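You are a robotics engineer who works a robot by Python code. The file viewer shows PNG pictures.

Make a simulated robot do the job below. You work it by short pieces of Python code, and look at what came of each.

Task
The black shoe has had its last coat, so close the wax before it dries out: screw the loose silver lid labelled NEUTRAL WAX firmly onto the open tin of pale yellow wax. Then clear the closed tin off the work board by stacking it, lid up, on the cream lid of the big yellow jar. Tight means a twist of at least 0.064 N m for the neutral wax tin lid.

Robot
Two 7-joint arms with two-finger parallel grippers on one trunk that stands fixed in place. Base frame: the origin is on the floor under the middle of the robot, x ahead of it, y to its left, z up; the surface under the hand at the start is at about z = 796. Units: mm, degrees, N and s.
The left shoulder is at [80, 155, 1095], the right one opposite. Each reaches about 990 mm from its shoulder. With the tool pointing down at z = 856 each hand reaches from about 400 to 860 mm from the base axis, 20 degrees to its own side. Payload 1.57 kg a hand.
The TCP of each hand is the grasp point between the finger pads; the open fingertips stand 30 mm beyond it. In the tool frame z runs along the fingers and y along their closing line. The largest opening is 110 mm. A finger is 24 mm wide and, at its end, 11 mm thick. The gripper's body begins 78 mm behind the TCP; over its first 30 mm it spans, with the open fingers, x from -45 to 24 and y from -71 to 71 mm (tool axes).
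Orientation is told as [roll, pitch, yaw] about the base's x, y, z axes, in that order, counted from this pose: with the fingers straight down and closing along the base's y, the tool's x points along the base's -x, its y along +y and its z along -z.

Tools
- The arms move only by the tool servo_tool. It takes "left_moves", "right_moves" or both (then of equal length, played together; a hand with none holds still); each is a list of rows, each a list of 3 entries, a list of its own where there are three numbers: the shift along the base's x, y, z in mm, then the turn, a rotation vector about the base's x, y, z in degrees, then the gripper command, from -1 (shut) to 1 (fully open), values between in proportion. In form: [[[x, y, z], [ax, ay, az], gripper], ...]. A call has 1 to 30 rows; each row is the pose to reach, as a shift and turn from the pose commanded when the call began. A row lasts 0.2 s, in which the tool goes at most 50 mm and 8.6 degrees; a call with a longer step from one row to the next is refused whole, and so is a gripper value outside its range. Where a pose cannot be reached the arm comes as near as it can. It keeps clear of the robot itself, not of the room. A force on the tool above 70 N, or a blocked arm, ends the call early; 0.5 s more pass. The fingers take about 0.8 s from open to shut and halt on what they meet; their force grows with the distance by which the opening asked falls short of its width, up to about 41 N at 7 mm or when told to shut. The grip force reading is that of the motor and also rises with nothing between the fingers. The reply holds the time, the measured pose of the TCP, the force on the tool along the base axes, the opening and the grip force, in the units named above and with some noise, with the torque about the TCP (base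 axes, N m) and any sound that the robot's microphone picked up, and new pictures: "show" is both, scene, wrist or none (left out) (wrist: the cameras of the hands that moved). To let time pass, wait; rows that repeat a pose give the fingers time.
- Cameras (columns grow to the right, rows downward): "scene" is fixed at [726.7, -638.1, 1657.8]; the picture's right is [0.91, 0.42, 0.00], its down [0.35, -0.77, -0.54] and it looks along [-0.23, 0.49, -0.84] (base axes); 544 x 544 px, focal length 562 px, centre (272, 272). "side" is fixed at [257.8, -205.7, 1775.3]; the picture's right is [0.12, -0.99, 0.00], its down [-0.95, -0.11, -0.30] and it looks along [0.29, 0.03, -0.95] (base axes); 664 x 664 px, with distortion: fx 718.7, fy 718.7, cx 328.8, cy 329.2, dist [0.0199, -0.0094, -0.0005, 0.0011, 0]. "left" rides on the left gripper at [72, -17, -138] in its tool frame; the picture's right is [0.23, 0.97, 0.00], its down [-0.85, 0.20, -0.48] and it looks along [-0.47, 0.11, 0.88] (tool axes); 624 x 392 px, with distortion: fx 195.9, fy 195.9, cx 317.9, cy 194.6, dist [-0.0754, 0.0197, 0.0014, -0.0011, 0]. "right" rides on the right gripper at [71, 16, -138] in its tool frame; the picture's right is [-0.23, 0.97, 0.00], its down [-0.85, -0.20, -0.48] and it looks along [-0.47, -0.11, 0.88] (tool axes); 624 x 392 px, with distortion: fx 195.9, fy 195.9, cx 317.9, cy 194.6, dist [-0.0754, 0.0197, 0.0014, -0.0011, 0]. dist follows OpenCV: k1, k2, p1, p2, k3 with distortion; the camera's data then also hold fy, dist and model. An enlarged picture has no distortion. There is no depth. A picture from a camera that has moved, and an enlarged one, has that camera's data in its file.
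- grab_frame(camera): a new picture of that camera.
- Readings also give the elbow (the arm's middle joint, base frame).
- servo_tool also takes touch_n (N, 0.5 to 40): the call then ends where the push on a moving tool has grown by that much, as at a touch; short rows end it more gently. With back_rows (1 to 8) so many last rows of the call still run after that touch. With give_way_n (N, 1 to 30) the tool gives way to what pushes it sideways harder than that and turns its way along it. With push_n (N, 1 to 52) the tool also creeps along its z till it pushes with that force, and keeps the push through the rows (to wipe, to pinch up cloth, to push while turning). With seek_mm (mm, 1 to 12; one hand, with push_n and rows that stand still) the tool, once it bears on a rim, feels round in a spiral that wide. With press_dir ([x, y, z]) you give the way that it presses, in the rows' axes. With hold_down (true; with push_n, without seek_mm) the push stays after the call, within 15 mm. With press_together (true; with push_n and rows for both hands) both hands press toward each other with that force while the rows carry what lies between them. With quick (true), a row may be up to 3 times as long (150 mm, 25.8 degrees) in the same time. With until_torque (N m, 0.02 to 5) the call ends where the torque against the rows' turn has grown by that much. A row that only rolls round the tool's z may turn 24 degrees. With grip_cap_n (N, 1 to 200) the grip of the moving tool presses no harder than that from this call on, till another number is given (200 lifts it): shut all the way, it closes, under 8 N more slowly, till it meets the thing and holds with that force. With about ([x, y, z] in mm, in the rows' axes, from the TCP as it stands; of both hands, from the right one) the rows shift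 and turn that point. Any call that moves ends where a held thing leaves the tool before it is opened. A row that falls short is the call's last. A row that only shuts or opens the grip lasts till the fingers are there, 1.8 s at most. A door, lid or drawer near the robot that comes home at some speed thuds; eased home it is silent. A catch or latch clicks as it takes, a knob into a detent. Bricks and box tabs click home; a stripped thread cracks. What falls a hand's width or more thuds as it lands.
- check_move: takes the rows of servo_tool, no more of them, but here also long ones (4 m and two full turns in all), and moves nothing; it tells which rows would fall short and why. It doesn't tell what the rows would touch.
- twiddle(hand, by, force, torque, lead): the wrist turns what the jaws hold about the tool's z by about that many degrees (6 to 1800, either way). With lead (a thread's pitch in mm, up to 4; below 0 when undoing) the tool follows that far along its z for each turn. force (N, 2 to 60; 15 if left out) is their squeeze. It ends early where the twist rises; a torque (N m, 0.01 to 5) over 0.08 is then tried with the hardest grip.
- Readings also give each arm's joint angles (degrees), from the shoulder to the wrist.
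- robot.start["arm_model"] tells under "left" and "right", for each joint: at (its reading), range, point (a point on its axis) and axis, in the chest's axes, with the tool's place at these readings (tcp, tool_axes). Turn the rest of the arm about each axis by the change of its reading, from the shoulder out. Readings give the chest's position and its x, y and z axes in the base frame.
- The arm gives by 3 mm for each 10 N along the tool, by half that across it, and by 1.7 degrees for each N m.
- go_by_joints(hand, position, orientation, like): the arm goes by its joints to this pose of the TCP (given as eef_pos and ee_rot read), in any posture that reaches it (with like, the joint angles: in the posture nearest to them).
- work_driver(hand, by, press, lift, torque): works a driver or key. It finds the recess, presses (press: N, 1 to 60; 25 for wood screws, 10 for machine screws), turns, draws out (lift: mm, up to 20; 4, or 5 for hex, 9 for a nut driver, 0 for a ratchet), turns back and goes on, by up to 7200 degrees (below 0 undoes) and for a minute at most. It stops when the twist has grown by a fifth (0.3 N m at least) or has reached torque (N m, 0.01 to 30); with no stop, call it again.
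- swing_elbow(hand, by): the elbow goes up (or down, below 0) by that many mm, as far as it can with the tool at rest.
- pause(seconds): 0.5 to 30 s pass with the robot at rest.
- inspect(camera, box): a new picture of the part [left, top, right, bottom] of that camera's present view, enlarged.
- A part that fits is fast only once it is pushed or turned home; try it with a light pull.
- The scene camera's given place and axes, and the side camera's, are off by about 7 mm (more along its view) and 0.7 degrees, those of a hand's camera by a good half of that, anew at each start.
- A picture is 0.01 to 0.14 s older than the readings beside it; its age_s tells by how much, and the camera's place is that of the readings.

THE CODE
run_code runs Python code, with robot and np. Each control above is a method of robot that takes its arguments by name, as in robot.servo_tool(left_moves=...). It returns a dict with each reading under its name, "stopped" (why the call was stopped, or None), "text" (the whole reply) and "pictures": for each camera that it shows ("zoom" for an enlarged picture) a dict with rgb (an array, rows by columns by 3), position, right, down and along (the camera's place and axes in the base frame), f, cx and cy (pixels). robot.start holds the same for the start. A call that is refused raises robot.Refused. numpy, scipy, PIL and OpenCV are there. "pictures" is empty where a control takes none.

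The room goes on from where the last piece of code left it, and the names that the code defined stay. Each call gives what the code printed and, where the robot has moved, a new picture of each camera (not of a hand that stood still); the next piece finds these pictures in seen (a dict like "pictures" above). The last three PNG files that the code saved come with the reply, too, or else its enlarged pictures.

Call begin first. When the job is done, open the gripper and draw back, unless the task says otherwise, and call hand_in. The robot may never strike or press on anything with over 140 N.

Request:
begin()

```text
The code runs in /workdir/runs/start0.
t: 0.0
left_eef_pos: [512.3, 13.6, 1110.4]
left_ee_rot: [0.0, 0.1, 0.0]
left_force: [0.8, 0.2, 0.4]
left_ft_torque: [0.07, 0.03, -0.02]
left_gripper_width: 109.9
left_grip_force: 0.1
left_joint angles: [-22.6, 15.5, 0.3, 103.2, -9.4, 65.0, 27.1]
left_elbow: [211.4, 161.1, 1469.2]
right_eef_pos: [439.2, -417.7, 1055.1]
right_ee_rot: [-0.1, 0.1, 0.0]
right_force: [0.5, 0.4, -0.1]
right_ft_torque: [0.03, -0.03, -0.03]
right_gripper_width: 109.8
right_grip_force: 0.0
right_joint angles: [31.7, 9.0, -0.8, 110.6, -9.2, 55.7, -27.6]
right_elbow: [164.5, -265.4, 1465.6]
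chest position: [82.5, -0.3, 1094.2]
chest axes: [[1.0, 0.0, -0.0027], [0.0, 1.0, 0.0008], [0.0027, -0.0008, 1.0]]
at 0 s; pictures: scene, right, left, side
```

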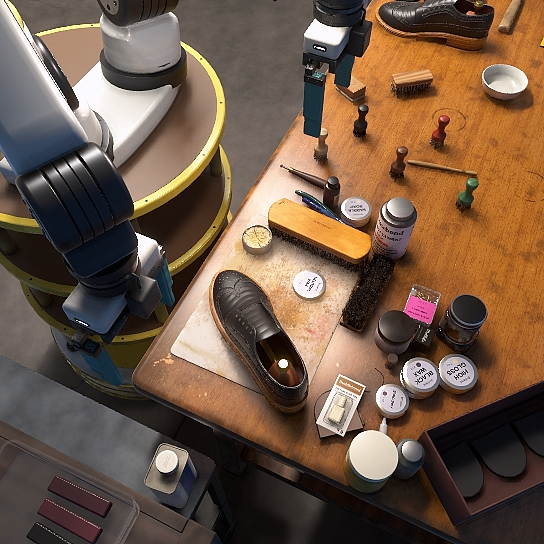

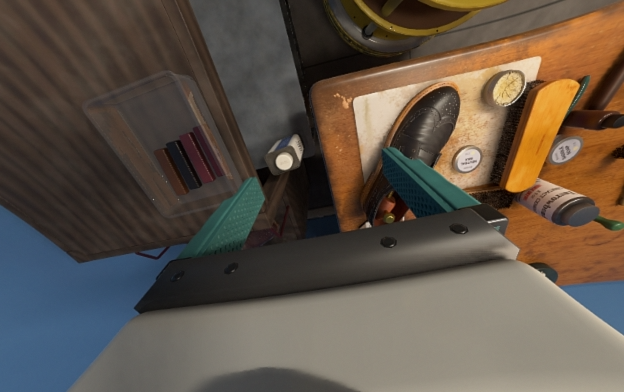

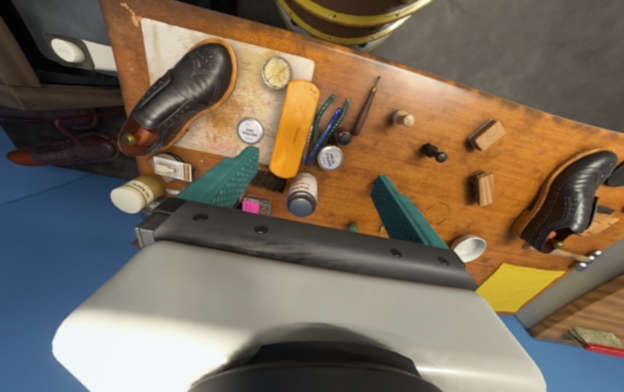

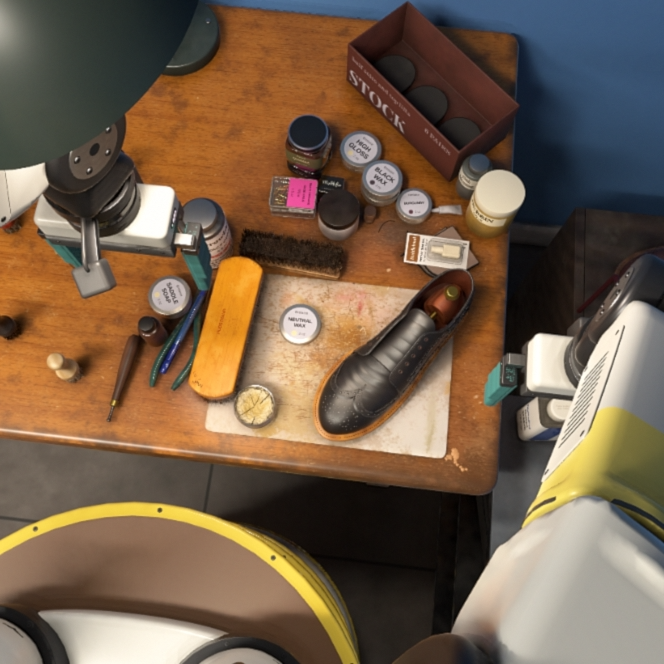

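```python
from PIL import Image
import cv2
print(robot.start.keys())
for k,p in robot.start['pictures'].items():
    print(k,{a:(b if a!='rgb' else b.shape) for a,b in p.items()})
print(robot.start['arm_model'])
a=robot.inspect(camera='side',box=[200,280,360,440])
b=robot.inspect(camera='side',box=[410,130,550,270])
c=robot.inspect(camera='scene',box=[225,200,345,320])
print(a['text'])
```

```text
dict_keys(['stopped', 'text', 't', 'left_eef_pos', 'left_ee_rot', 'left_force', 'left_ft_torque', 'left_gripper_width', 'left_grip_force', 'left_joint angles', 'left_elbow', 'right_eef_pos', 'right_ee_rot', 'right_force', 'right_ft_torque', 'right_gripper_width', 'right_grip_force', 'right_joint angles', 'right_elbow', 'chest position', 'chest axes', 'pictures', 'arm_model'])
scene {'position': array([ 726.7, -638.1, 1657.8]), 'right': array([0.908 , 0.4191, 0.    ]), 'down': array([ 0.3533, -0.7655, -0.5377]), 'along': array([-0.2253,  0.4882, -0.8431]), 'f': 561.8, 'cx': 272.0, 'cy': 272.0, 'age_s': 0.044, 'rgb': (544, 544, 3)}
right {'position': array([ 367.1, -400.7, 1194.1]), 'right': array([ 2.266e-01,  9.740e-01, -2.000e-04]), 'down': array([ 0.8558, -0.1989,  0.4774]), 'along': array([ 0.4649, -0.1083, -0.8787]), 'f': 195.9, 'cx': 317.9, 'cy': 194.6, 'fy': 195.9, 'dist': array([-0.0754,  0.0197,  0.0014, -0.0011,  0.    ]), 'model': 'radial', 'age_s': 0.027, 'rgb': (392, 624, 3)}
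left {'position': array([ 442. ,   -3.1, 1249.4]), 'right': array([-2.262e-01,  9.740e-01,  1.000e-04]), 'down': array([0.856 , 0.1988, 0.4772]), 'along': array([ 0.4648,  0.108 , -0.8788]), 'f': 195.9, 'cx': 317.9, 'cy': 194.6, 'fy': 195.9, 'dist': array([-0.0754,  0.0197,  0.0014, -0.0011,  0.    ]), 'model': 'radial', 'age_s': 0.049, 'rgb': (392, 624, 3)}
side {'position': array([ 257.8, -205.7, 1775.3]), 'right': array([ 0.1173, -0.9931,  0.    ]), 'down': array([-0.9484, -0.1121, -0.2968]), 'along': array([ 0.2947,  0.0348, -0.955 ]), 'f': 718.7, 'cx': 328.8, 'cy': 329.2, 'fy': 718.7, 'dist': array([ 0.0199, -0.0094, -0.0005,  0.0011,  0.    ]), 'model': 'radial', 'age_s': 0.037, 'rgb': (664, 664, 3)}
{'left': {'at': [-22.57, 15.54, 0.26, 103.22, -9.44, 65.03, 27.09], 'range': [[-129.0, 129.0], [-84.0, 118.0], [-147.0, 147.0], [2.0, 147.0], [-164.0, 164.0], [-115.0, 115.0], [-172.0, 172.0]], 'point': [[-2.5, 131.9, -147.9], [-2.9, 155.9, 0.2], [25.9, 162.1, 114.1], [127.3, 160.7, 372.1], [234.3, 113.1, 360.1], [425.6, 15.4, 261.2], [426.0, 15.3, 191.2]], 'axis': [[-0.0026, 0.1601, 0.9871], [0.3842, 0.9115, -0.1468], [-0.2447, -0.0528, -0.9681], [0.3882, 0.9096, -0.1477], [-0.8089, 0.4132, 0.4182], [0.4554, 0.8903, 0.0012], [-0.0045, 0.0009, 1.0]], 'slides': [False, False, False, False, False, False, False], 'tcp': [426.7, 15.1, 18.2], 'tool_axes': [[-1.0, 0.0, -0.0045], [0.0, 1.0, -0.0009], [0.0045, -0.0009, -1.0]]}, 'right': {'at': [31.72, 9.03, -0.79, 110.6, -9.16, 55.67, -27.65], 'range': [[-129.0, 129.0], [-84.0, 118.0], [-147.0, 147.0], [2.0, 147.0], [-164.0, 164.0], [-115.0, 115.0], [-172.0, 172.0]], 'point': [[-2.5, -130.3, -147.6], [-2.9, -154.1, 0.5], [12.5, -182.1, 113.7], [80.6, -266.7, 368.8], [178.3, -324.8, 337.9], [351.9, -415.5, 205.4], [352.2, -415.5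, 135.4]], 'axis': [[0.0026, 0.1585, -0.9873], [0.5254, 0.8399, 0.1362], [0.131, -0.238, 0.9624], [0.5369, 0.8331, 0.133], [0.734, -0.3836, -0.5604], [0.4639, 0.8859, 0.0012], [0.0043, -0.0009, -1.0]], 'slides': [False, False, False, False, False, False, False], 'tcp': [352.9, -415.7, -37.6], 'tool_axes': [[-1.0, -0.0001, -0.0043], [-0.0001, 1.0, -0.0009], [0.0043, -0.0009, -1.0]]}}
4.15 times; it has an f, cx and cy of its own
at 0 s; pictures: 002_zoom.png, 003_zoom.png, 004_zoom.png
```

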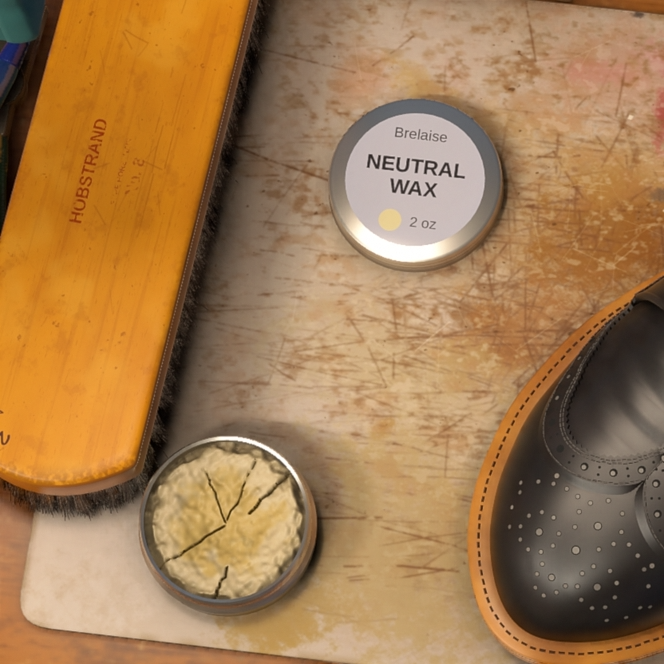

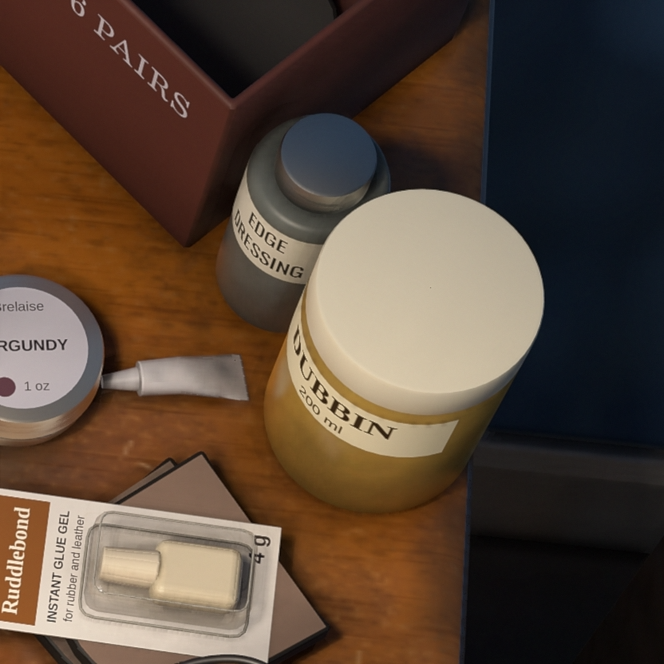

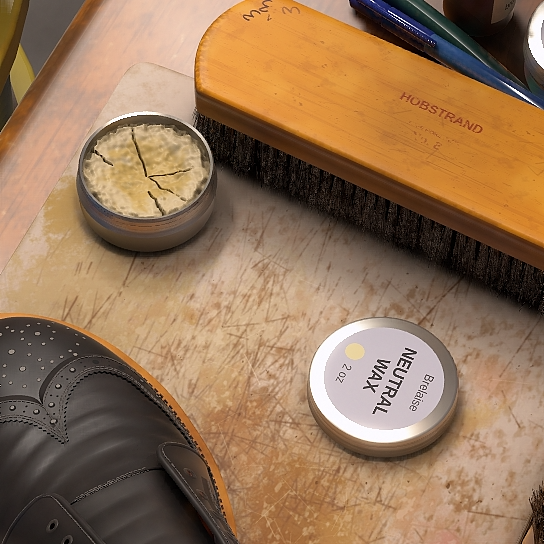

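```python
from scipy.spatial.transform import Rotation as Rot
def ray(p,u,v):
    if 'dist' in p and p.get('dist') is not None:
        K=np.array([[p['f'],0,p['cx']],[0,p.get('fy',p['f']),p['cy']],[0,0,1]])
        xy=cv2.undistortPointsIter(np.array([[[u,v]]],float),K,np.array(p['dist'],float),None,None,(cv2.TERM_CRITERIA_COUNT|cv2.TERM_CRITERIA_EPS,100,1e-9))[0,0]
    else:
        xy=np.array([(u-p['cx'])/p['f'],(v-p['cy'])/p['f']])
    d=xy[0]*np.array(p['right'])+xy[1]*np.array(p['down'])+np.array(p['along'])
    return np.array(p['position'],float),d/np.linalg.norm(d)
def atz(p,u,v,z):
    o,d=ray(p,u,v); return o+d*(z-o[2])/d[2]
def tri(*obs):
    A=np.zeros((3,3));b=np.zeros(3);rs=[]
    for p,u,v in obs:
        o,d=ray(p,u,v);M=np.eye(3)-np.outer(d,d);A+=M;b+=M@o;rs.append((o,M))
    x=np.linalg.solve(A,b)
    return x,[round(float(np.linalg.norm(M@(x-o))),1) for o,M in rs]
def proj(p,X):
    X=np.atleast_2d(X).astype(float)-np.array(p['position'])
    c=np.stack([X@np.array(p['right']),X@np.array(p['down']),X@np.array(p['along'])],1)
    K=np.array([[p['f'],0,p['cx']],[0,p.get('fy',p['f']),p['cy']],[0,0,1]])
    dist=np.array(p['dist'],float) if p.get('dist') is not None else np.zeros(5)
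    return cv2.projectPoints(c,np.zeros(3),np.zeros(3),K,dist)[0][:,0]
np.set_printoptions(precision=2,suppress=True)
A=a['pictures']['zoom'];B=b['pictures']['zoom'];C=c['pictures']['zoom']
print({k:v for k,v in A.items() if k!='rgb'})
print('lid',tri((A,415,179),(C,385,380)))
print('lid dot',tri((A,390,219),(C,355,351)))
print('tin rim',tri((A,225,519),(C,146,166)))
print('crack',tri((A,225,524),(C,148,177)))
S0=robot.start['pictures']
print('jar',tri((B,425,292),(S0['scene'],373,455)))
print('board corners',tri((S0['side'],206,429),(S0['scene'],254,213)),tri((S0['side'],444,457),(S0['scene'],171,351)))
for u,v in [(330,182),(502,182)]: print(atz(A,u,v,808))
for u,v in [(139,519),(311,519)]: print(atz(A,u,v,825))
for u,v in [(306,292),(544,292)]: print(atz(B,u,v,890))
d=robot.inspect(camera='scene',box=[330,410,440,520])
e=robot.inspect(camera='scene',box=[230,212,285,267])
f=robot.inspect(camera='scene',box=[282,258,337,313])
```

```text
{'position': array([ 257.8, -205.7, 1775.3]), 'right': array([ 0.12, -0.99,  0.  ]), 'down': array([-0.95, -0.11, -0.3 ]), 'along': array([ 0.29,  0.03, -0.95]), 'f': 2984.1, 'cx': 534.5, 'cy': 204.0, 'age_s': 0.037}
lid (array([ 567.07, -127.42,  786.08]), [0.2, 0.2])
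lid dot (array([ 551.13, -120.84,  787.74]), [0.2, 0.2])
tin rim (array([438.51, -80.86, 799.16]), [0.2, 0.2])
crack (array([438.61, -79.86, 790.07]), [0.4, 0.4])
jar (array([ 769.83, -389.9 ,  858.83]), [2.2, 2.2])
board corners (array([400.77, -16.76, 777.76]), [0.3, 0.3]) (array([ 401.91, -347.16,  779.44]), [1.2, 1.2])
[ 555.92 -100.44  808.  ]
[ 562.78 -158.55  808.  ]
[430.3  -56.76 825.  ]
[ 436.81 -111.91  825.  ]
[ 750.13 -348.19  890.  ]
[ 758.19 -416.4   890.  ]
at 0 s; pictures: 005_zoom.png, 006_zoom.png, 007_zoom.png
```

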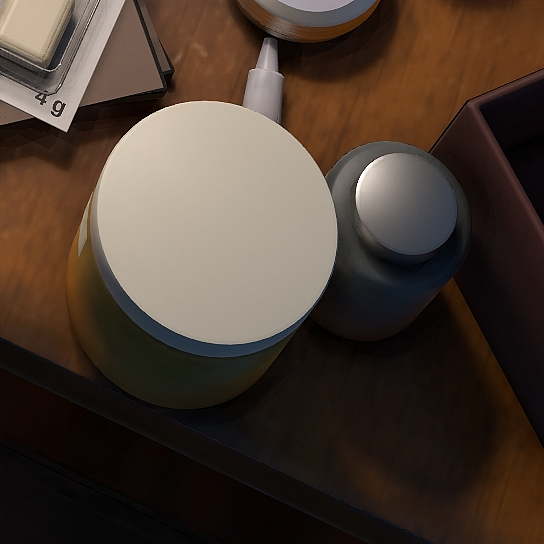

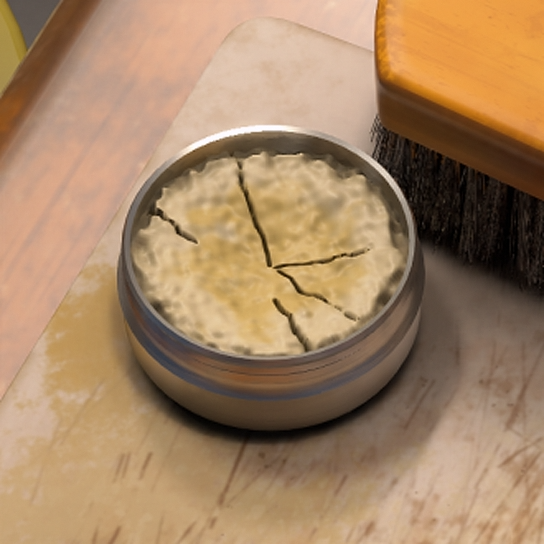

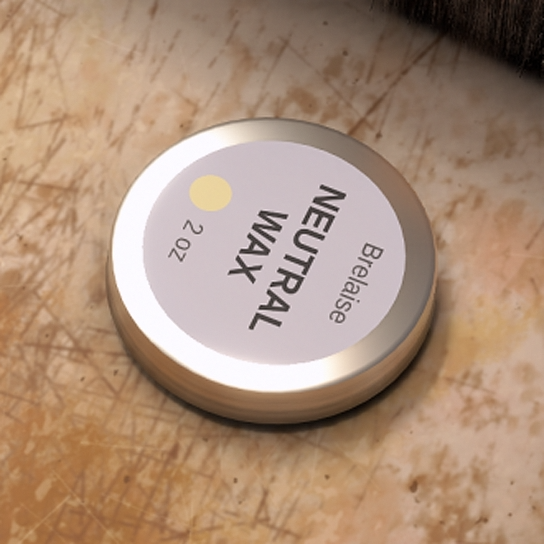

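```python
g=robot.inspect(camera='side',box=[0,0,300,300])
h=robot.inspect(camera='scene',box=[240,0,544,304])
r=robot.pause(seconds=2); print(r['text'])
r=robot.pause(seconds=2); print(r['text'])
P=np.array(r['right_eef_pos'])
for tgt in [(765,-388,925),(770,-390,960),(436,-82,840),(565,-127,825)]:
    print(tgt,robot.check_move(right_moves=[[list(np.array(tgt)-P),[0,0,0],1]])['text'])
```

```text
t: 2.0
left_eef_pos: [512.1, 13.2, 1110.8]
left_ee_rot: [0.1, 0.1, 0.0]
left_force: [0.4, 0.3, -0.9]
left_mean force: [-0.11, -0.13, -0.1]
left_ft_torque: [-0.03, -0.02, 0.01]
left_gripper_width: 109.9
left_grip_force: 0.0
left_joint angles: [-22.6, 15.6, 0.3, 103.1, -9.4, 65.2, 27.2]
left_elbow: [210.2, 160.0, 1466.4]
right_eef_pos: [439.0, -418.1, 1055.2]
right_ee_rot: [0.0, 0.1, 0.0]
right_force: [0.8, -0.7, 0.3]
right_mean force: [0.09, 0.09, 0.06]
right_ft_torque: [0.03, 0.02, 0.01]
right_gripper_width: 109.8
right_grip_force: 0.1
right_joint angles: [31.8, 9.1, -0.8, 110.5, -9.1, 55.8, -27.7]
right_elbow: [166.8, -267.4, 1462.0]
chest position: [82.5, -0.3, 1094.2]
chest axes: [[1.0, 0.0, -0.0027], [0.0, 1.0, 0.0008], [0.0027, -0.0008, 1.0]]
t: 4.0
left_eef_pos: [512.1, 13.2, 1110.8]
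left_ee_rot: [0.1, 0.1, 0.0]
left_force: [-0.5, 1.4, 0.1]
left_mean force: [0.11, 0.04, 0.09]
left_ft_torque: [0.0, 0.0, 0.01]
left_gripper_width: 109.9
left_grip_force: 0.0
left_joint angles: [-22.6, 15.6, 0.3, 103.1, -9.4, 65.2, 27.2]
left_elbow: [210.2, 160.0, 1466.4]
right_eef_pos: [439.0, -418.1, 1055.2]
right_ee_rot: [0.0, 0.1, 0.0]
right_force: [0.6, -0.7, 0.5]
right_mean force: [0.19, -0.04, 0.0]
right_ft_torque: [0.0, -0.04, 0.02]
right_gripper_width: 109.8
right_grip_force: 0.1
right_joint angles: [31.8, 9.1, -0.8, 110.5, -9.1, 55.8, -27.7]
right_elbow: [166.8, -267.4, 1462.0]
chest position: [82.5, -0.3, 1094.2]
chest axes: [[1.0, 0.0, -0.0027], [0.0, 1.0, 0.0008], [0.0027, -0.0008, 1.0]]
(765, -388, 925) every row is in reach
(770, -390, 960) every row is in reach
(436, -82, 840) every row is in reach
(565, -127, 825) every row is in reach
at 4 s; pictures: scene, side, 008_zoom.png, 009_zoom.png
```

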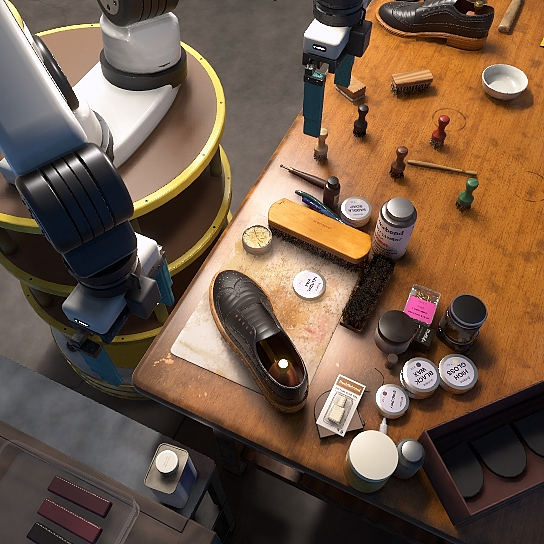

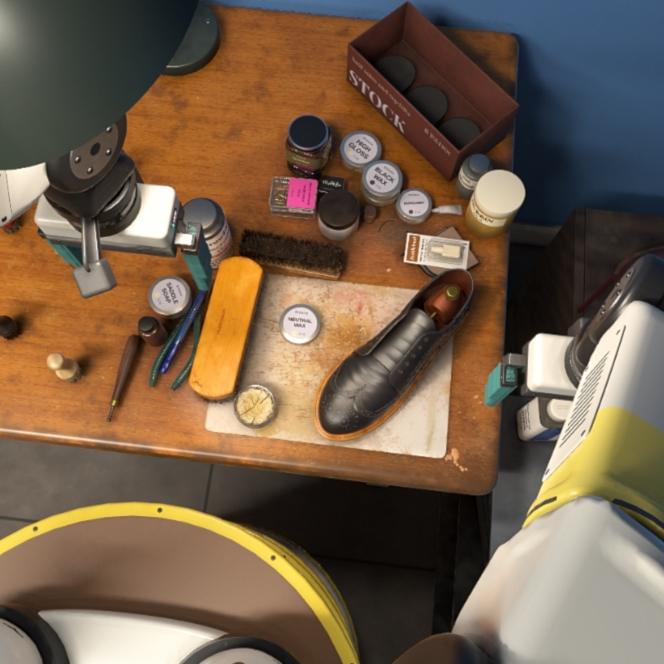

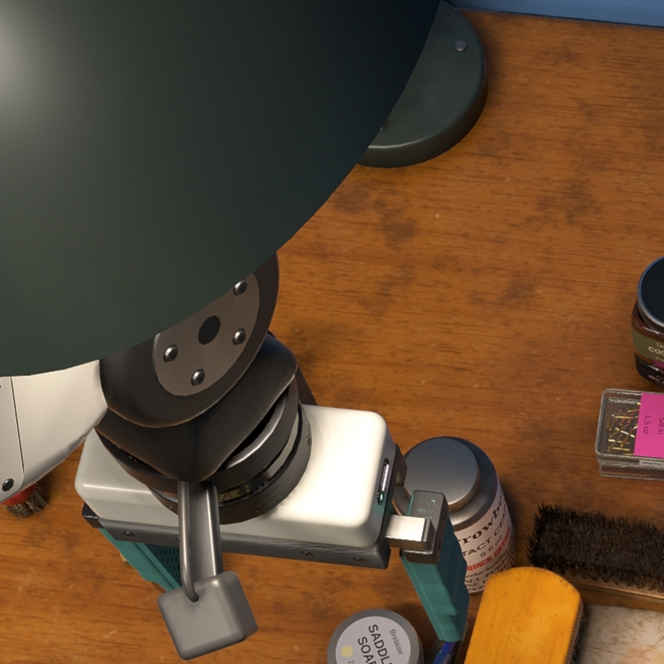

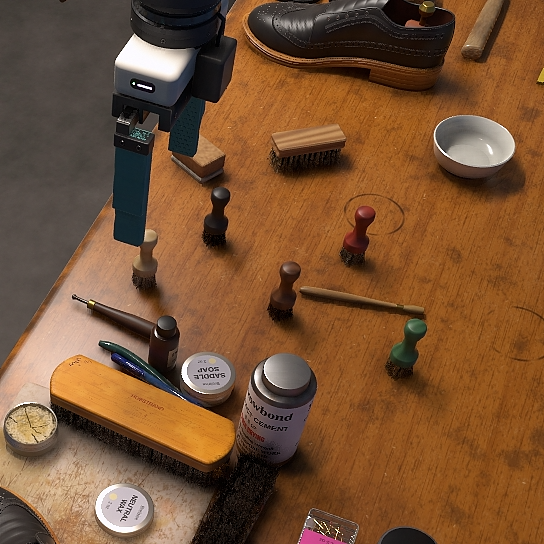

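```python
R0=np.diag([-1.,1.,-1.])
state={'r':r}
GR={'left':1.0,'right':1.0}
def upd(r): state['r']=r; return r
def pos(h): return np.array(state['r'][h+'_eef_pos'],float)
def rot(h): return Rot.from_euler('xyz',state['r'][h+'_ee_rot'],degrees=True)
def brief(r,h):
    print(h,'t',r['t'],'pos',r[h+'_eef_pos'],'rot',r[h+'_ee_rot'],'F',r[h+'_force'],r.get(h+'_mean force'),'T',r[h+'_ft_torque'],'w',r[h+'_gripper_width'],'gf',r[h+'_grip_force'],'stop:',r['stopped'])
    extra=[l for l in r['text'].split('\n') if not l.startswith(('left_','right_','chest','t:'))]
    if extra: print('  ',extra)
def rows_for(d,rv,g,step=30,astep=7,hold=0):
    d=np.array(d,float);rv=np.array(rv,float)
    n=max(1,int(np.ceil(np.linalg.norm(d)/step)),int(np.ceil(np.linalg.norm(rv)/astep)))
    rows=[[list(map(float,d*(i+1)/n)),list(map(float,rv*(i+1)/n)),g] for i in range(n)]
    return rows+[rows[-1]]*hold
def rel(h,d=(0,0,0),rv=(0,0,0),g=None,step=30,astep=7,hold=0,quiet=False,**kw):
    if g is not None: GR[h]=g
    rows=rows_for(d,rv,GR[h],step,astep,hold)
    r=upd(robot.servo_tool(**{h+'_moves':rows},**kw))
    if not quiet: brief(r,h)
    return r
def goto(h,p=None,e=None,**kw):
    d=np.zeros(3) if p is None else np.array(p,float)-pos(h)
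    rv=np.zeros(3) if e is None else (Rot.from_euler('xyz',e,degrees=True)*rot(h).inv()).as_rotvec(degrees=True)
    return rel(h,d,rv,**kw)
goto('left',(440,260,1050))
print(state['r']['left_elbow'])
goto('right',(500,-130,1000))
print(state['r']['right_elbow'],state['r']['right_joint angles'])
```

```text
left t 6.8 pos [439.4, 260.1, 1051.2] rot [0.1, 0.1, 0.0] F [-0.5, 0.5, -0.5] None T [-0.01, 0.0, 0.01] w 109.9 gf 0.1 stop: None
   ["left joints allow a turn about the tool's z of: [160.0, -180.0]"]
[140.9, 225.7, 1476.2]
right t 10.0 pos [499.8, -131.5, 1002.2] rot [-0.1, 0.1, 0.0] F [-0.1, 0.6, 0.0] None T [0.02, -0.01, -0.01] w 109.8 gf 0.0 stop: None
   ["right joints allow a turn about the tool's z of: [230.0, -240.0]"]
[229.7, -213.8, 1456.4] [2.8, 16.5, 10.7, 119.1, -16.6, 47.1, 19.1]
at 10 s; pictures: scene, right, left, side
```

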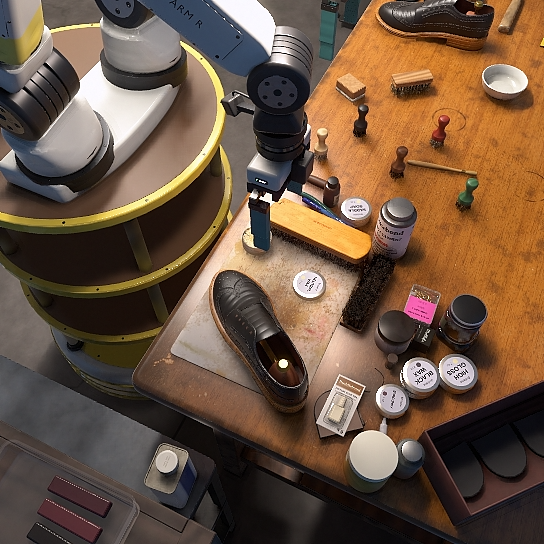

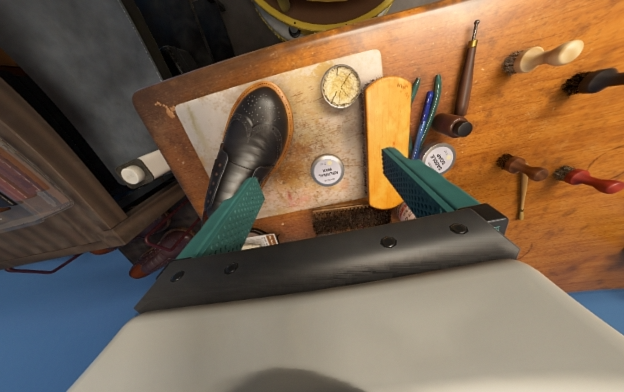

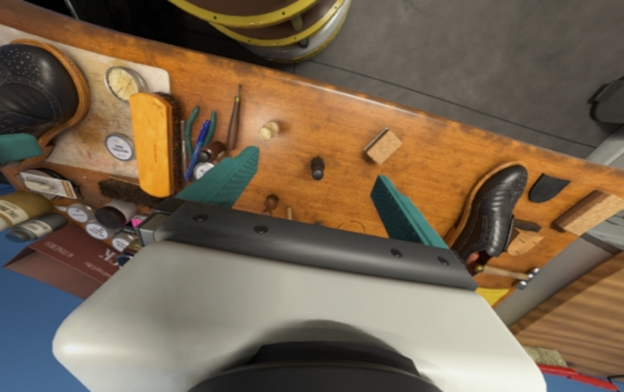

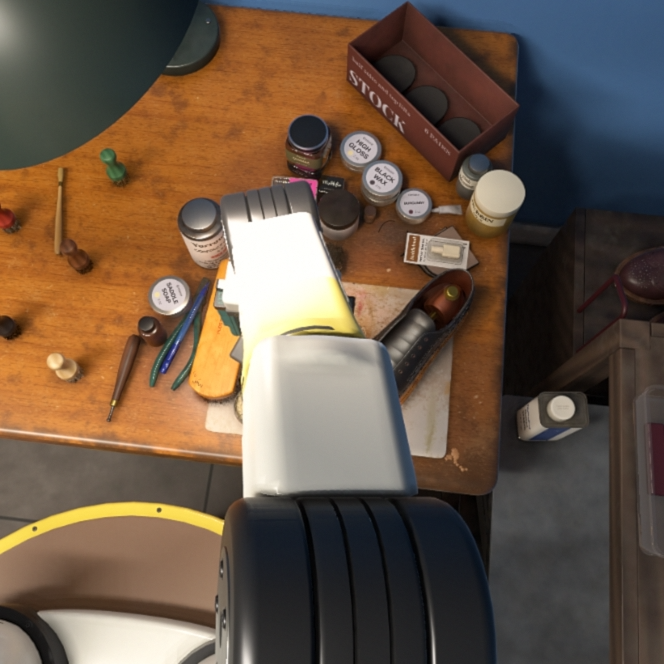

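```python
views=[]
def zoom_at(cam,X,half,full=None):
    if full is None: full=robot.grab_frame(camera=cam)['pictures'][cam]
    u,v=proj(full,X)[0]
    H,W=full['rgb'].shape[:2]
    hw=half*W/H if cam in('left','right') else half
    l=int(np.clip(u-hw,0,W-2*hw));t=int(np.clip(v-half,0,H-2*half))
    return robot.inspect(camera=cam,box=[l,t,int(l+2*hw),int(t+2*half)])['pictures']['zoom']
LID=np.array([562,-128,800.]);TIN=np.array([436,-82,812.])
def take(h='right'):
    r=upd(robot.pause(seconds=0.6))
    full=robot.grab_frame(camera=h)['pictures'][h]
    v=dict(h=h,pos=pos(h),rot=rot(h),full=full,lid=zoom_at(h,LID,55,full),tin=zoom_at(h,TIN,55,full))
    views.append(v);return v
for p,e in [((520,-110,925),(0,0,0)),((510,-110,925),(0,0,70)),((500,-110,925),(0,0,140)),((510,-110,925),(0,0,0)),((510,-110,925),(0,0,-70)),((490,-110,925),(0,0,-140))]:
    if e==(0,0,0) and len(views)>0:
        goto('right',p,(0,0,70),astep=8,quiet=True)
        goto('right',(560,-125,915),e,astep=8)
    else: goto('right',p,e,astep=8)
    take()
im=np.vstack([np.hstack([cv2.resize(v['lid']['rgb'],(468,294)),cv2.resize(v['tin']['rgb'],(468,294))]) for v in views])
Image.fromarray(im).save('m.png')
print(views[0]['lid']['rgb'].shape,{k:x for k,x in views[0]['lid'].items() if k!='rgb'})
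```

```text
right t 11.0 pos [519.7, -108.8, 924.1] rot [-0.1, 0.2, 0.0] F [0.4, 0.1, 0.5] None T [-0.02, -0.02, -0.01] w 109.8 gf 0.1 stop: None
   ["right joints allow a turn about the tool's z of: [220.0, -240.0]"]
right t 13.7 pos [509.4, -108.3, 923.2] rot [0.2, 0.2, 70.3] F [-0.6, -0.1, 0.6] None T [0.01, -0.01, 0.0] w 109.8 gf 0.1 stop: None
   ["right joints allow a turn about the tool's z of: [290.0, -170.0]"]
right t 16.5 pos [499.7, -111.8, 924.3] rot [0.1, -0.4, 140.0] F [-0.2, 0.5, 0.1] None T [0.0, 0.0, -0.02] w 109.8 gf 0.1 stop: None
   ["right joints allow a turn about the tool's z of: [360.0, -100.0]"]
right t 21.4 pos [560.5, -127.3, 914.5] rot [-0.2, 0.3, 0.2] F [0.2, 0.8, 0.0] None T [-0.02, 0.0, 0.02] w 109.8 gf 0.1 stop: None
   ["right joints allow a turn about the tool's z of: [220.0, -230.0]"]
right t 24.2 pos [509.9, -107.7, 924.3] rot [-0.2, 0.0, -70.1] F [0.2, -0.4, -0.2] None T [-0.01, -0.03, -0.03] w 109.8 gf 0.0 stop: None
   ["right joints allow a turn about the tool's z of: [150.0, -310.0]"]
right t 26.9 pos [489.4, -110.4, 926.2] rot [-0.2, -0.3, -140.0] F [0.8, 1.1, -0.2] None T [-0.02, 0.02, 0.02] w 109.8 gf 0.0 stop: None
   ["right joints allow a turn about the tool's z of: [90.0, -360.0]"]
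(388, 624, 3) {'position': array([ 447.8,  -91.6, 1064.3]), 'right': array([ 0.23,  0.97, -0.  ]), 'down': array([ 0.86, -0.2 ,  0.48]), 'along': array([ 0.46, -0.11, -0.88]), 'f': 675.4, 'cx': 338.2, 'cy': 246.7, 'age_s': 0.029}
at 27 s; pictures: scene, right, side, m.png
```

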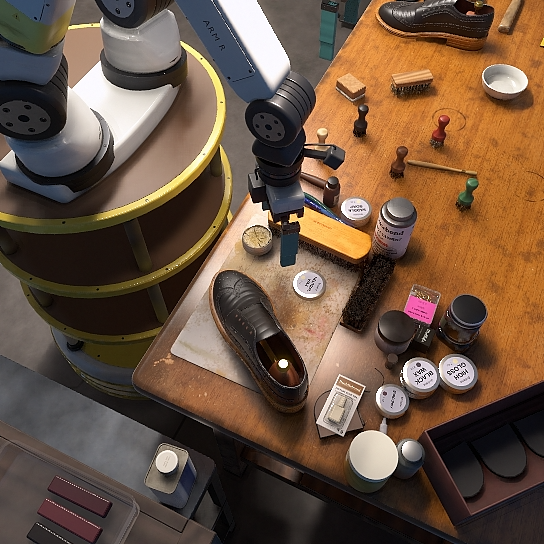

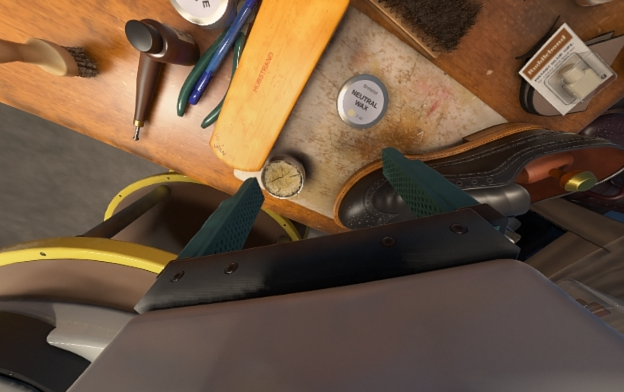

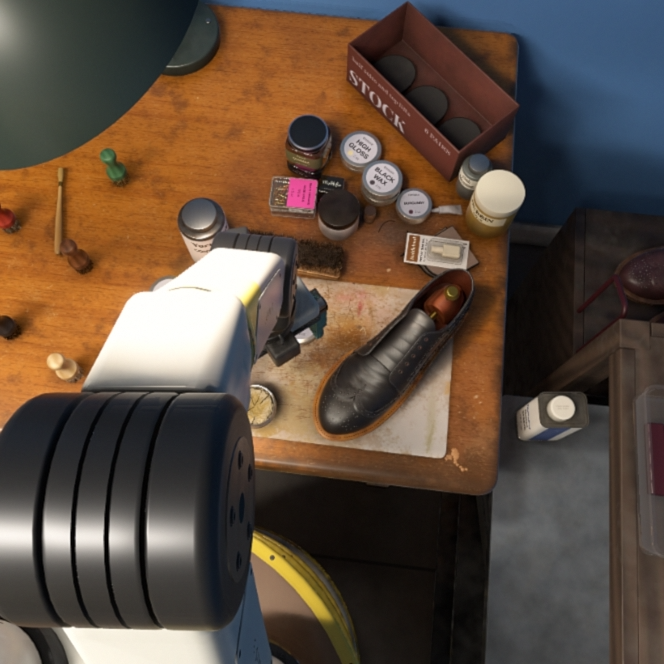

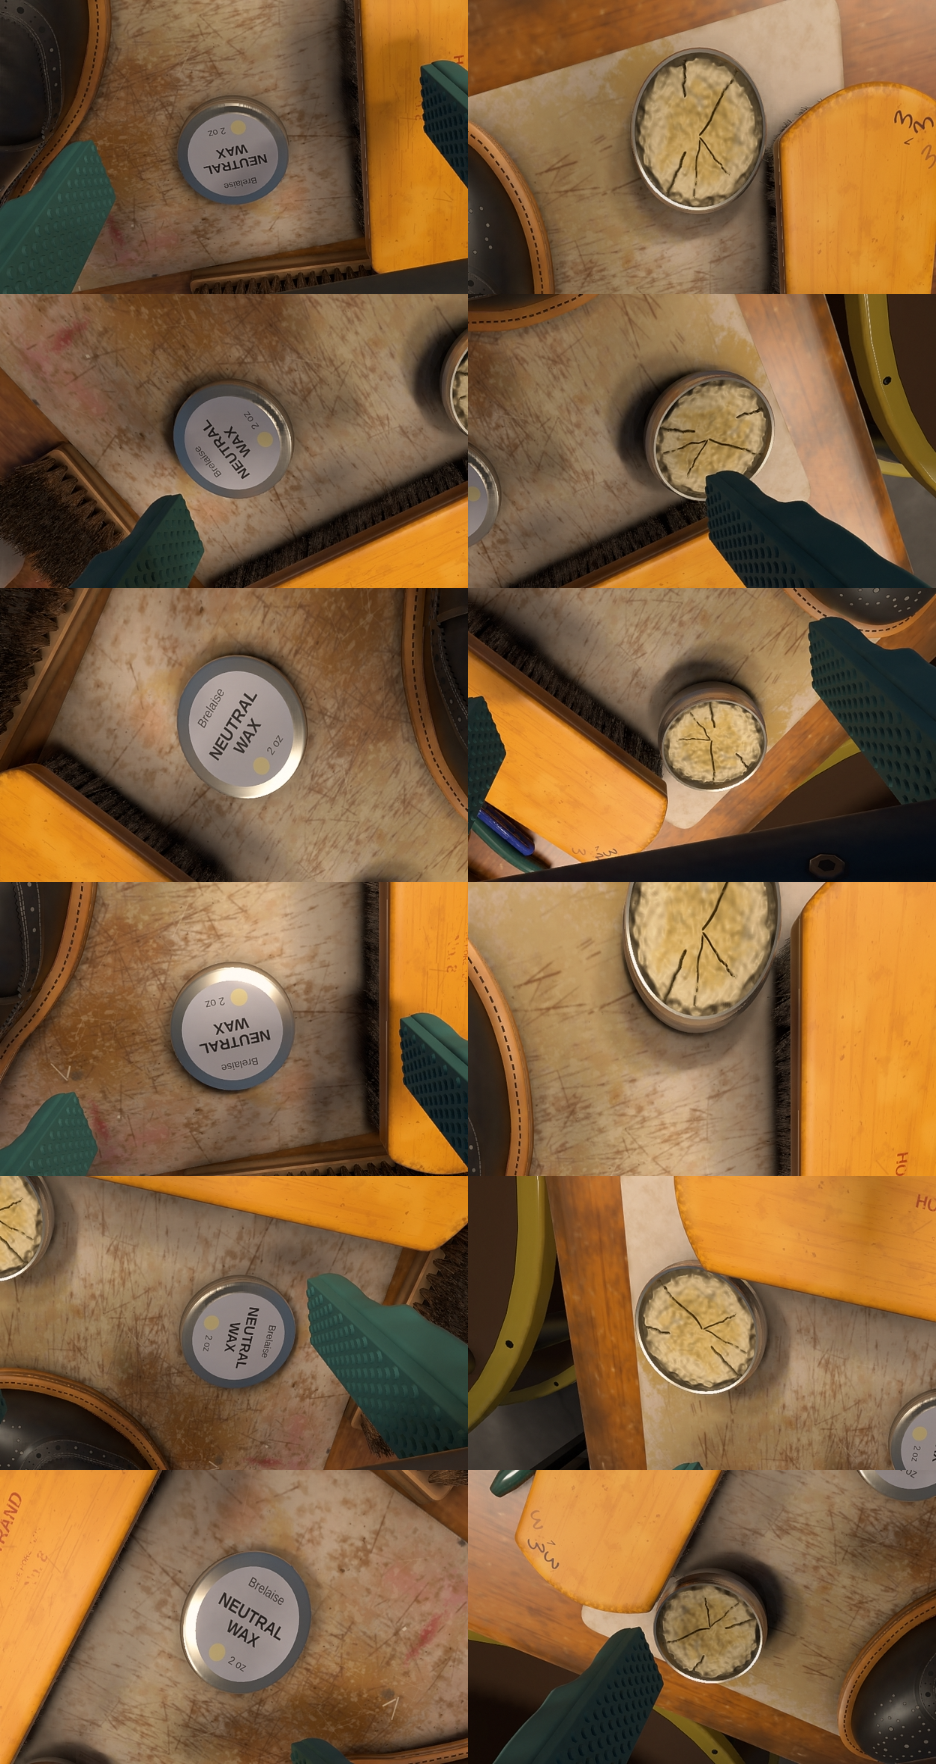

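```python
from scipy.optimize import least_squares
def rectify(p,z,x0,x1,y0,y1,res=0.3):
    # image: up=+x, left=+y
    xs=np.arange(x1,x0,-res);ys=np.arange(y1,y0,-res)
    X,Y=np.meshgrid(xs,ys,indexing='ij')
    Pw=np.stack([X,Y,np.full_like(X,z)],-1).reshape(-1,3)-np.array(p['position'])
    c=np.stack([Pw@np.array(p['right']),Pw@np.array(p['down']),Pw@np.array(p['along'])],1)
    x=c[:,0]/c[:,2];y=c[:,1]/c[:,2]
    if p.get('dist') is not None:
        k1,k2,p1,p2,k3=p['dist'];r2=x*x+y*y;s=1+k1*r2+k2*r2**2+k3*r2**3
        x,y=x*s+2*p1*x*y+p2*(r2+2*x*x),y*s+p1*(r2+2*y*y)+2*p2*x*y
    mu=(x*p['f']+p['cx']-0.5).reshape(X.shape).astype(np.float32);mv=(y*p['f']+p['cy']-0.5).reshape(X.shape).astype(np.float32)
    return cv2.remap(p['rgb'],mu,mv,cv2.INTER_CUBIC),mu+0.5,mv+0.5
sift=cv2.SIFT_create(contrastThreshold=0.015)
def feats(p,z=798,box=(380,660,-230,0)):
    im,mu,mv=rectify(p,z,*box)
    H,W=p['rgb'].shape[:2]
    m=((mu>4)&(mu<W-4)&(mv>4)&(mv<H-4))
    hsv=cv2.cvtColor(im,cv2.COLOR_RGB2HSV)
    m&=~cv2.dilate(((hsv[...,0]>70)&(hsv[...,0]<105)&(hsv[...,1]>90)).astype(np.uint8),np.ones((9,9))).astype(bool)
    k,dsc=sift.detectAndCompute(cv2.cvtColor(im,cv2.COLOR_RGB2GRAY),m.astype(np.uint8)*255)
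    pts=np.array([q.pt for q in k],np.float32)
    uv=np.stack([cv2.remap(mu,pts[:,:1],pts[:,1:],cv2.INTER_LINEAR)[:,0],cv2.remap(mv,pts[:,:1],pts[:,1:],cv2.INTER_LINEAR)[:,0]],1)
    return pts,uv,dsc
pics=[(i,v[k]) for i,v in enumerate(views) for k in('lid','tin')]
F=[feats(p) for i,p in pics]
bf=cv2.BFMatcher()
pairs=[]
for i in range(len(pics)):
    for j in range(i+1,len(pics)):
        if pics[i][0]==pics[j][0]: continue
        ms=bf.knnMatch(F[i][2],F[j][2],k=2)
        for m,n in ms:
            if m.distance<0.7*n.distance and np.linalg.norm(F[i][0][m.queryIdx]-F[j][0][m.trainIdx])<70:
                pairs.append((i,j,*F[i][1][m.queryIdx],*F[j][1][m.trainIdx]))
pairs=np.array(pairs);print(len(pairs))
def corr(p,x):
    q=dict(p);M=np.stack([p['right'],p['down'],p['along']],1).astype(float)
    U,_,Vt=np.linalg.svd(M);M=U@Vt
    M2=M@Rot.from_rotvec(x[:3],degrees=True).as_matrix()
    q['position']=np.array(p['position'])+M@x[3:6]
    q['right'],q['down'],q['along']=M2.T
    return q
def pair_geo(x,pics,pairs,pv=None):
    Q=[corr(p,x) for _,p in pics]
    if pv is not None:
        for (vi,_),q in zip(pics,Q):
            Rr=Rot.from_rotvec(pv[vi,:3],degrees=True).as_matrix()
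            q['position']=q['position']+pv[vi,3:]
            for k in('right','down','along'): q[k]=Rr@q[k]
    O=np.array([q['position'] for q in Q]);Ms=np.array([np.stack([q['right'],q['down'],q['along']],1) for q in Q]);K=np.array([[q['f'],q['cx'],q['cy']] for q in Q])
    def rr(idx,uv):
        c=np.stack([(uv[:,0]-K[idx,1])/K[idx,0],(uv[:,1]-K[idx,2])/K[idx,0],np.ones(len(idx))],1)
        d=np.einsum('nij,nj->ni',Ms[idx],c);return O[idx],d/np.linalg.norm(d,axis=1,keepdims=True)
    o1,d1=rr(pairs[:,0].astype(int),pairs[:,2:4]);o2,d2=rr(pairs[:,1].astype(int),pairs[:,4:6])
    n=np.cross(d1,d2);nn=np.linalg.norm(n,axis=1)
    e=np.einsum('ni,ni->n',o2-o1,n)/nn
    t1=np.einsum('ni,ni->n',np.cross(o2-o1,d2),n)/nn**2;t2=np.einsum('ni,ni->n',np.cross(o2-o1,d1),n)/nn**2
    return e,(o1+d1*t1[:,None]+o2+d2*t2[:,None])/2
fun=lambda x:np.r_[pair_geo(x,pics,pairs)[0],x[:3]/0.4*0.5,x[3:]/4*0.5]
print('before',np.median(np.abs(fun(np.zeros(6)))))
s=least_squares(fun,np.zeros(6),loss='soft_l1',f_scale=0.3);print(s.x,np.median(np.abs(s.fun)))
e,X=pair_geo(s.x,pics,pairs)
ok=np.abs(e)<0.8
print(np.histogram(X[ok,2],bins=np.arange(780,840,2)))
for i in range(6):
    for j in range(i+1,6):
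        m=ok&(pairs[:,0]//2==i)&(pairs[:,1]//2==j)
        if m.sum()>3:
            dl=np.linalg.norm(X[:,:2]-LID[:2],axis=1)
            print(i,j,m.sum(),np.median(e[m]).round(2),'board z',np.median(X[m&(dl>35)&(X[:,2]<805),2]).round(1),'lid z',np.median(X[m&(dl<22),2]).round(1))
```

```text
35514
before 2.484911898504582
[  -0.22    0.76   -1.07   -3.46  105.4  -182.26] 0.32156691471766663
(array([0, 0, 0, 0, 0, 0, 0, 0, 0, 0, 0, 0, 0, 0, 0, 0, 0, 0, 0, 0, 0, 0,
       0, 0, 0, 0, 0, 0, 0]), array([780, 782, 784, 786, 788, 790, 792, 794, 796, 798, 800, 802, 804,
       806, 808, 810, 812, 814, 816, 818, 820, 822, 824, 826, 828, 830,
       832, 834, 836, 838]))
numpy/_core/fromnumeric.py:3860: RuntimeWarning: Mean of empty slice.
  return _methods._mean(a, axis=axis, dtype=dtype,
numpy/_core/_methods.py:144: RuntimeWarning: invalid value encountered in scalar divide
  ret = ret.dtype.type(ret / rcount)
0 1 2062 0.36 board z nan lid z 1036.4
0 2 2056 -0.42 board z nan lid z 1035.0
0 3 2121 -0.16 board z nan lid z 1037.6
0 4 2440 0.15 board z nan lid z 1036.0
0 5 2024 -0.06 board z nan lid z 1037.7
1 2 848 -0.74 board z nan lid z 1036.5
1 3 1965 0.47 board z nan lid z 1037.8
1 4 2692 0.31 board z nan lid z 1036.2
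1 5 2416 0.42 board z nan lid z 1037.7
2 3 2024 -0.1 board z nan lid z 1033.7
2 4 2470 -0.18 board z nan lid z 1034.5
2 5 2024 0.68 board z nan lid z 1034.7
3 4 2595 -0.26 board z nan lid z 1035.1
3 5 2482 0.05 board z nan lid z 1037.0
4 5 2736 -0.63 board z nan lid z 1037.0
at 27 s; pictures: none, as the robot has not moved
```

```python
rng=np.random.default_rng(0)
sub=pairs[rng.choice(len(pairs),4000,replace=False)]
def res(x,prs=sub,pv=None):
    e,X=pair_geo(x,pics,prs,pv)
    O=np.array([corr(p,x)['position'] for _,p in pics])
    dist=0.5*(np.linalg.norm(X-O[prs[:,0].astype(int)],axis=1)+np.linalg.norm(X-O[prs[:,1].astype(int)],axis=1))
    return e/dist*280
fun=lambda x:np.r_[res(x),x[:3]/0.4*2,x[3:]/4*2]
s=least_squares(fun,np.zeros(6),loss='soft_l1',f_scale=0.5);print(s.x,np.median(np.abs(s.fun)))
def fun2(y):
    pv=y[6:].reshape(6,6)
    return np.r_[res(y[:6],sub,pv)/0.2,y[:3]/0.4*3,y[3:6]/4*3,(pv[:,:3]/0.06).ravel()*3,(pv[:,3:]/0.3).ravel()*3]
def rho(z):
    n=len(sub);o=np.empty((3,len(z)));t=1+z
    o[0]=np.log(t);o[1]=1/t;o[2]=-1/t**2
    o[0,n:]=z[n:];o[1,n:]=1;o[2,n:]=0
    return o
s2=least_squares(fun2,np.r_[s.x,np.zeros(36)],loss=rho);print(s2.x[:6],np.median(np.abs(s2.fun[:4000]))*0.2);print(s2.x[6:].reshape(6,6))
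for x,pv in[(s.x,None),(s2.x[:6],s2.x[6:].reshape(6,6))]:
    e,X=pair_geo(x,pics,pairs,pv)
    ok=np.abs(e)<0.8
    dl=np.linalg.norm(X[:,:2]-LID[:2],axis=1)
    for i in range(6):
        for j in range(i+1,6):
            m=ok&(pairs[:,0]//2==i)&(pairs[:,1]//2==j)
            if m.sum()>3:
                print(i,j,m.sum(),np.median(e[m]).round(2),'board z',np.median(X[m&(dl>35)&(dl<80),2]).round(1),'lid z',np.median(X[m&(dl<22),2]).round(1))
```

```text
[  -0.17    0.62   -0.94   -3.04   86.03 -146.15] 0.31274266242154614
[-0.06  0.15 -0.3  -1.95  5.46  2.55] 0.04284467468816616
[[-0.02  0.01 -0.03  0.06 -0.2  -0.32]
 [ 0.04  0.03  0.01 -0.19  0.22 -0.18]
 [-0.02  0.04  0.01 -0.28 -0.03 -0.24]
 [-0.03 -0.03  0.    0.13 -0.14 -0.05]
 [-0.05  0.06  0.01 -0.19 -0.14  0.46]
 [ 0.03 -0.09 -0.    0.48  0.29  0.31]]
0 1 2064 0.29 board z 985.1 lid z 995.4
0 2 2060 -0.33 board z 984.2 lid z 994.6
0 3 2121 -0.15 board z 986.5 lid z 997.0
0 4 2438 0.13 board z 984.4 lid z 995.4
0 5 2024 -0.12 board z 987.0 lid z 997.6
1 2 2276 -0.57 board z 985.7 lid z 996.0
1 3 1965 0.47 board z 986.3 lid z 996.7
1 4 2692 0.27 board z 984.9 lid z 995.4
1 5 2406 0.53 board z 987.0 lid z 997.3
2 3 2025 -0.04 board z 983.1 lid z 993.5
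2 4 2479 -0.19 board z 983.7 lid z 994.2
2 5 1182 0.73 board z 984.6 lid z 994.8
3 4 2595 -0.26 board z 984.0 lid z 994.6
3 5 2482 0.06 board z 986.9 lid z 997.2
4 5 1436 -0.74 board z 986.4 lid z 996.7
0 1 2067 -0.0 board z 817.1 lid z 827.4
0 2 2064 -0.0 board z 817.1 lid z 827.4
0 3 2121 -0.0 board z 817.2 lid z 827.5
0 4 2438 0.01 board z 817.1 lid z 827.6
0 5 2024 0.01 board z 817.1 lid z 827.6
1 2 2312 0.0 board z 817.1 lid z 827.5
1 3 1967 0.01 board z 817.1 lid z 827.5
1 4 2692 0.0 board z 817.1 lid z 827.5
1 5 2418 0.01 board z 817.1 lid z 827.5
2 3 2027 0.0 board z 817.1 lid z 827.4
2 4 2489 -0.0 board z 817.1 lid z 827.5
2 5 2403 0.0 board z 817.1 lid z 827.5
3 4 2595 -0.0 board z 817.1 lid z 827.5
3 5 2482 0.01 board z 817.1 lid z 827.6
4 5 3121 -0.01 board z 817.1 lid z 827.5
at 27 s; pictures: none, as the robot has not moved
```

```python
e,X=pair_geo(np.zeros(6),pics,pairs)
dl=np.linalg.norm(X[:,:2]-LID[:2],axis=1)
m=(pairs[:,0]//2==0)&(pairs[:,1]//2==3)
print(np.median(X[m&(dl>35)&(dl<80),2]),np.median(X[m&(dl<22),2]),np.median(e[m]))
goto('right',(500,-110,940),(0,0,-70),astep=8,quiet=True)
for p,e in [((470,-180,960),(0,0,0)),((480,-40,960),(0,0,0)),((590,-110,990),(0,0,0)),((520,-110,930),(0,18,0)),((500,-110,930),(18,0,0)),((520,-110,930),(-15,-12,0))]:
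    goto('right',p,e,astep=8)
    take()
goto('right',(520,-110,940),(0,0,0))
im=np.vstack([np.hstack([cv2.resize(v['lid']['rgb'],(468,294)),cv2.resize(v['tin']['rgb'],(468,294))]) for v in views[6:]])
Image.fromarray(im).save('m.png')
```

```text
818.4940116869362 828.7397659474336 0.07316418644644282
right t 32.0 pos [468.4, -178.5, 957.9] rot [0.2, 0.2, -0.4] F [-0.3, -0.1, -0.1] None T [-0.01, -0.02, 0.02] w 109.8 gf 0.0 stop: None
   ["right joints allow a turn about the tool's z of: [240.0, -230.0]"]
right t 34.0 pos [480.3, -37.9, 958.8] rot [-0.1, 0.1, 0.1] F [-0.5, 0.6, 0.2] None T [0.02, -0.02, -0.03] w 109.8 gf 0.0 stop: None
   ["right joints allow a turn about the tool's z of: [200.0, -250.0]"]
right t 36.0 pos [588.2, -112.5, 992.4] rot [-0.2, 0.1, 0.1] F [0.4, -0.2, 0.0] None T [0.02, -0.01, 0.0] w 109.8 gf 0.1 stop: None
   ["right joints allow a turn about the tool's z of: [220.0, -230.0]"]
right t 37.8 pos [521.0, -109.8, 929.2] rot [0.1, 18.0, 0.1] F [0.0, 0.5, 1.1] None T [-0.05, 0.0, 0.01] w 109.8 gf 0.0 stop: None
   ["right joints allow a turn about the tool's z of: [220.0, -230.0]"]
right t 39.6 pos [499.8, -110.4, 930.6] rot [18.2, -0.3, -0.2] F [-0.1, 0.8, 0.6] None T [0.01, -0.04, 0.05] w 109.8 gf 0.0 stop: None
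   ["right joints allow a turn about the tool's z of: [230.0, -230.0]"]
right t 41.6 pos [518.7, -111.3, 930.6] rot [-15.0, -11.7, -0.2] F [-0.3, -0.2, 0.2] None T [0.0, 0.01, 0.03] w 109.8 gf 0.1 stop: None
   ["right joints allow a turn about the tool's z of: [220.0, -250.0]"]
right t 43.2 pos [518.6, -110.7, 939.3] rot [0.1, 0.0, 0.0] F [1.0, -0.5, -0.6] None T [0.01, 0.0, 0.0] w 109.8 gf 0.1 stop: None
   ["right joints allow a turn about the tool's z of: [220.0, -240.0]"]
at 43 s; pictures: scene, right, side, m.png
```

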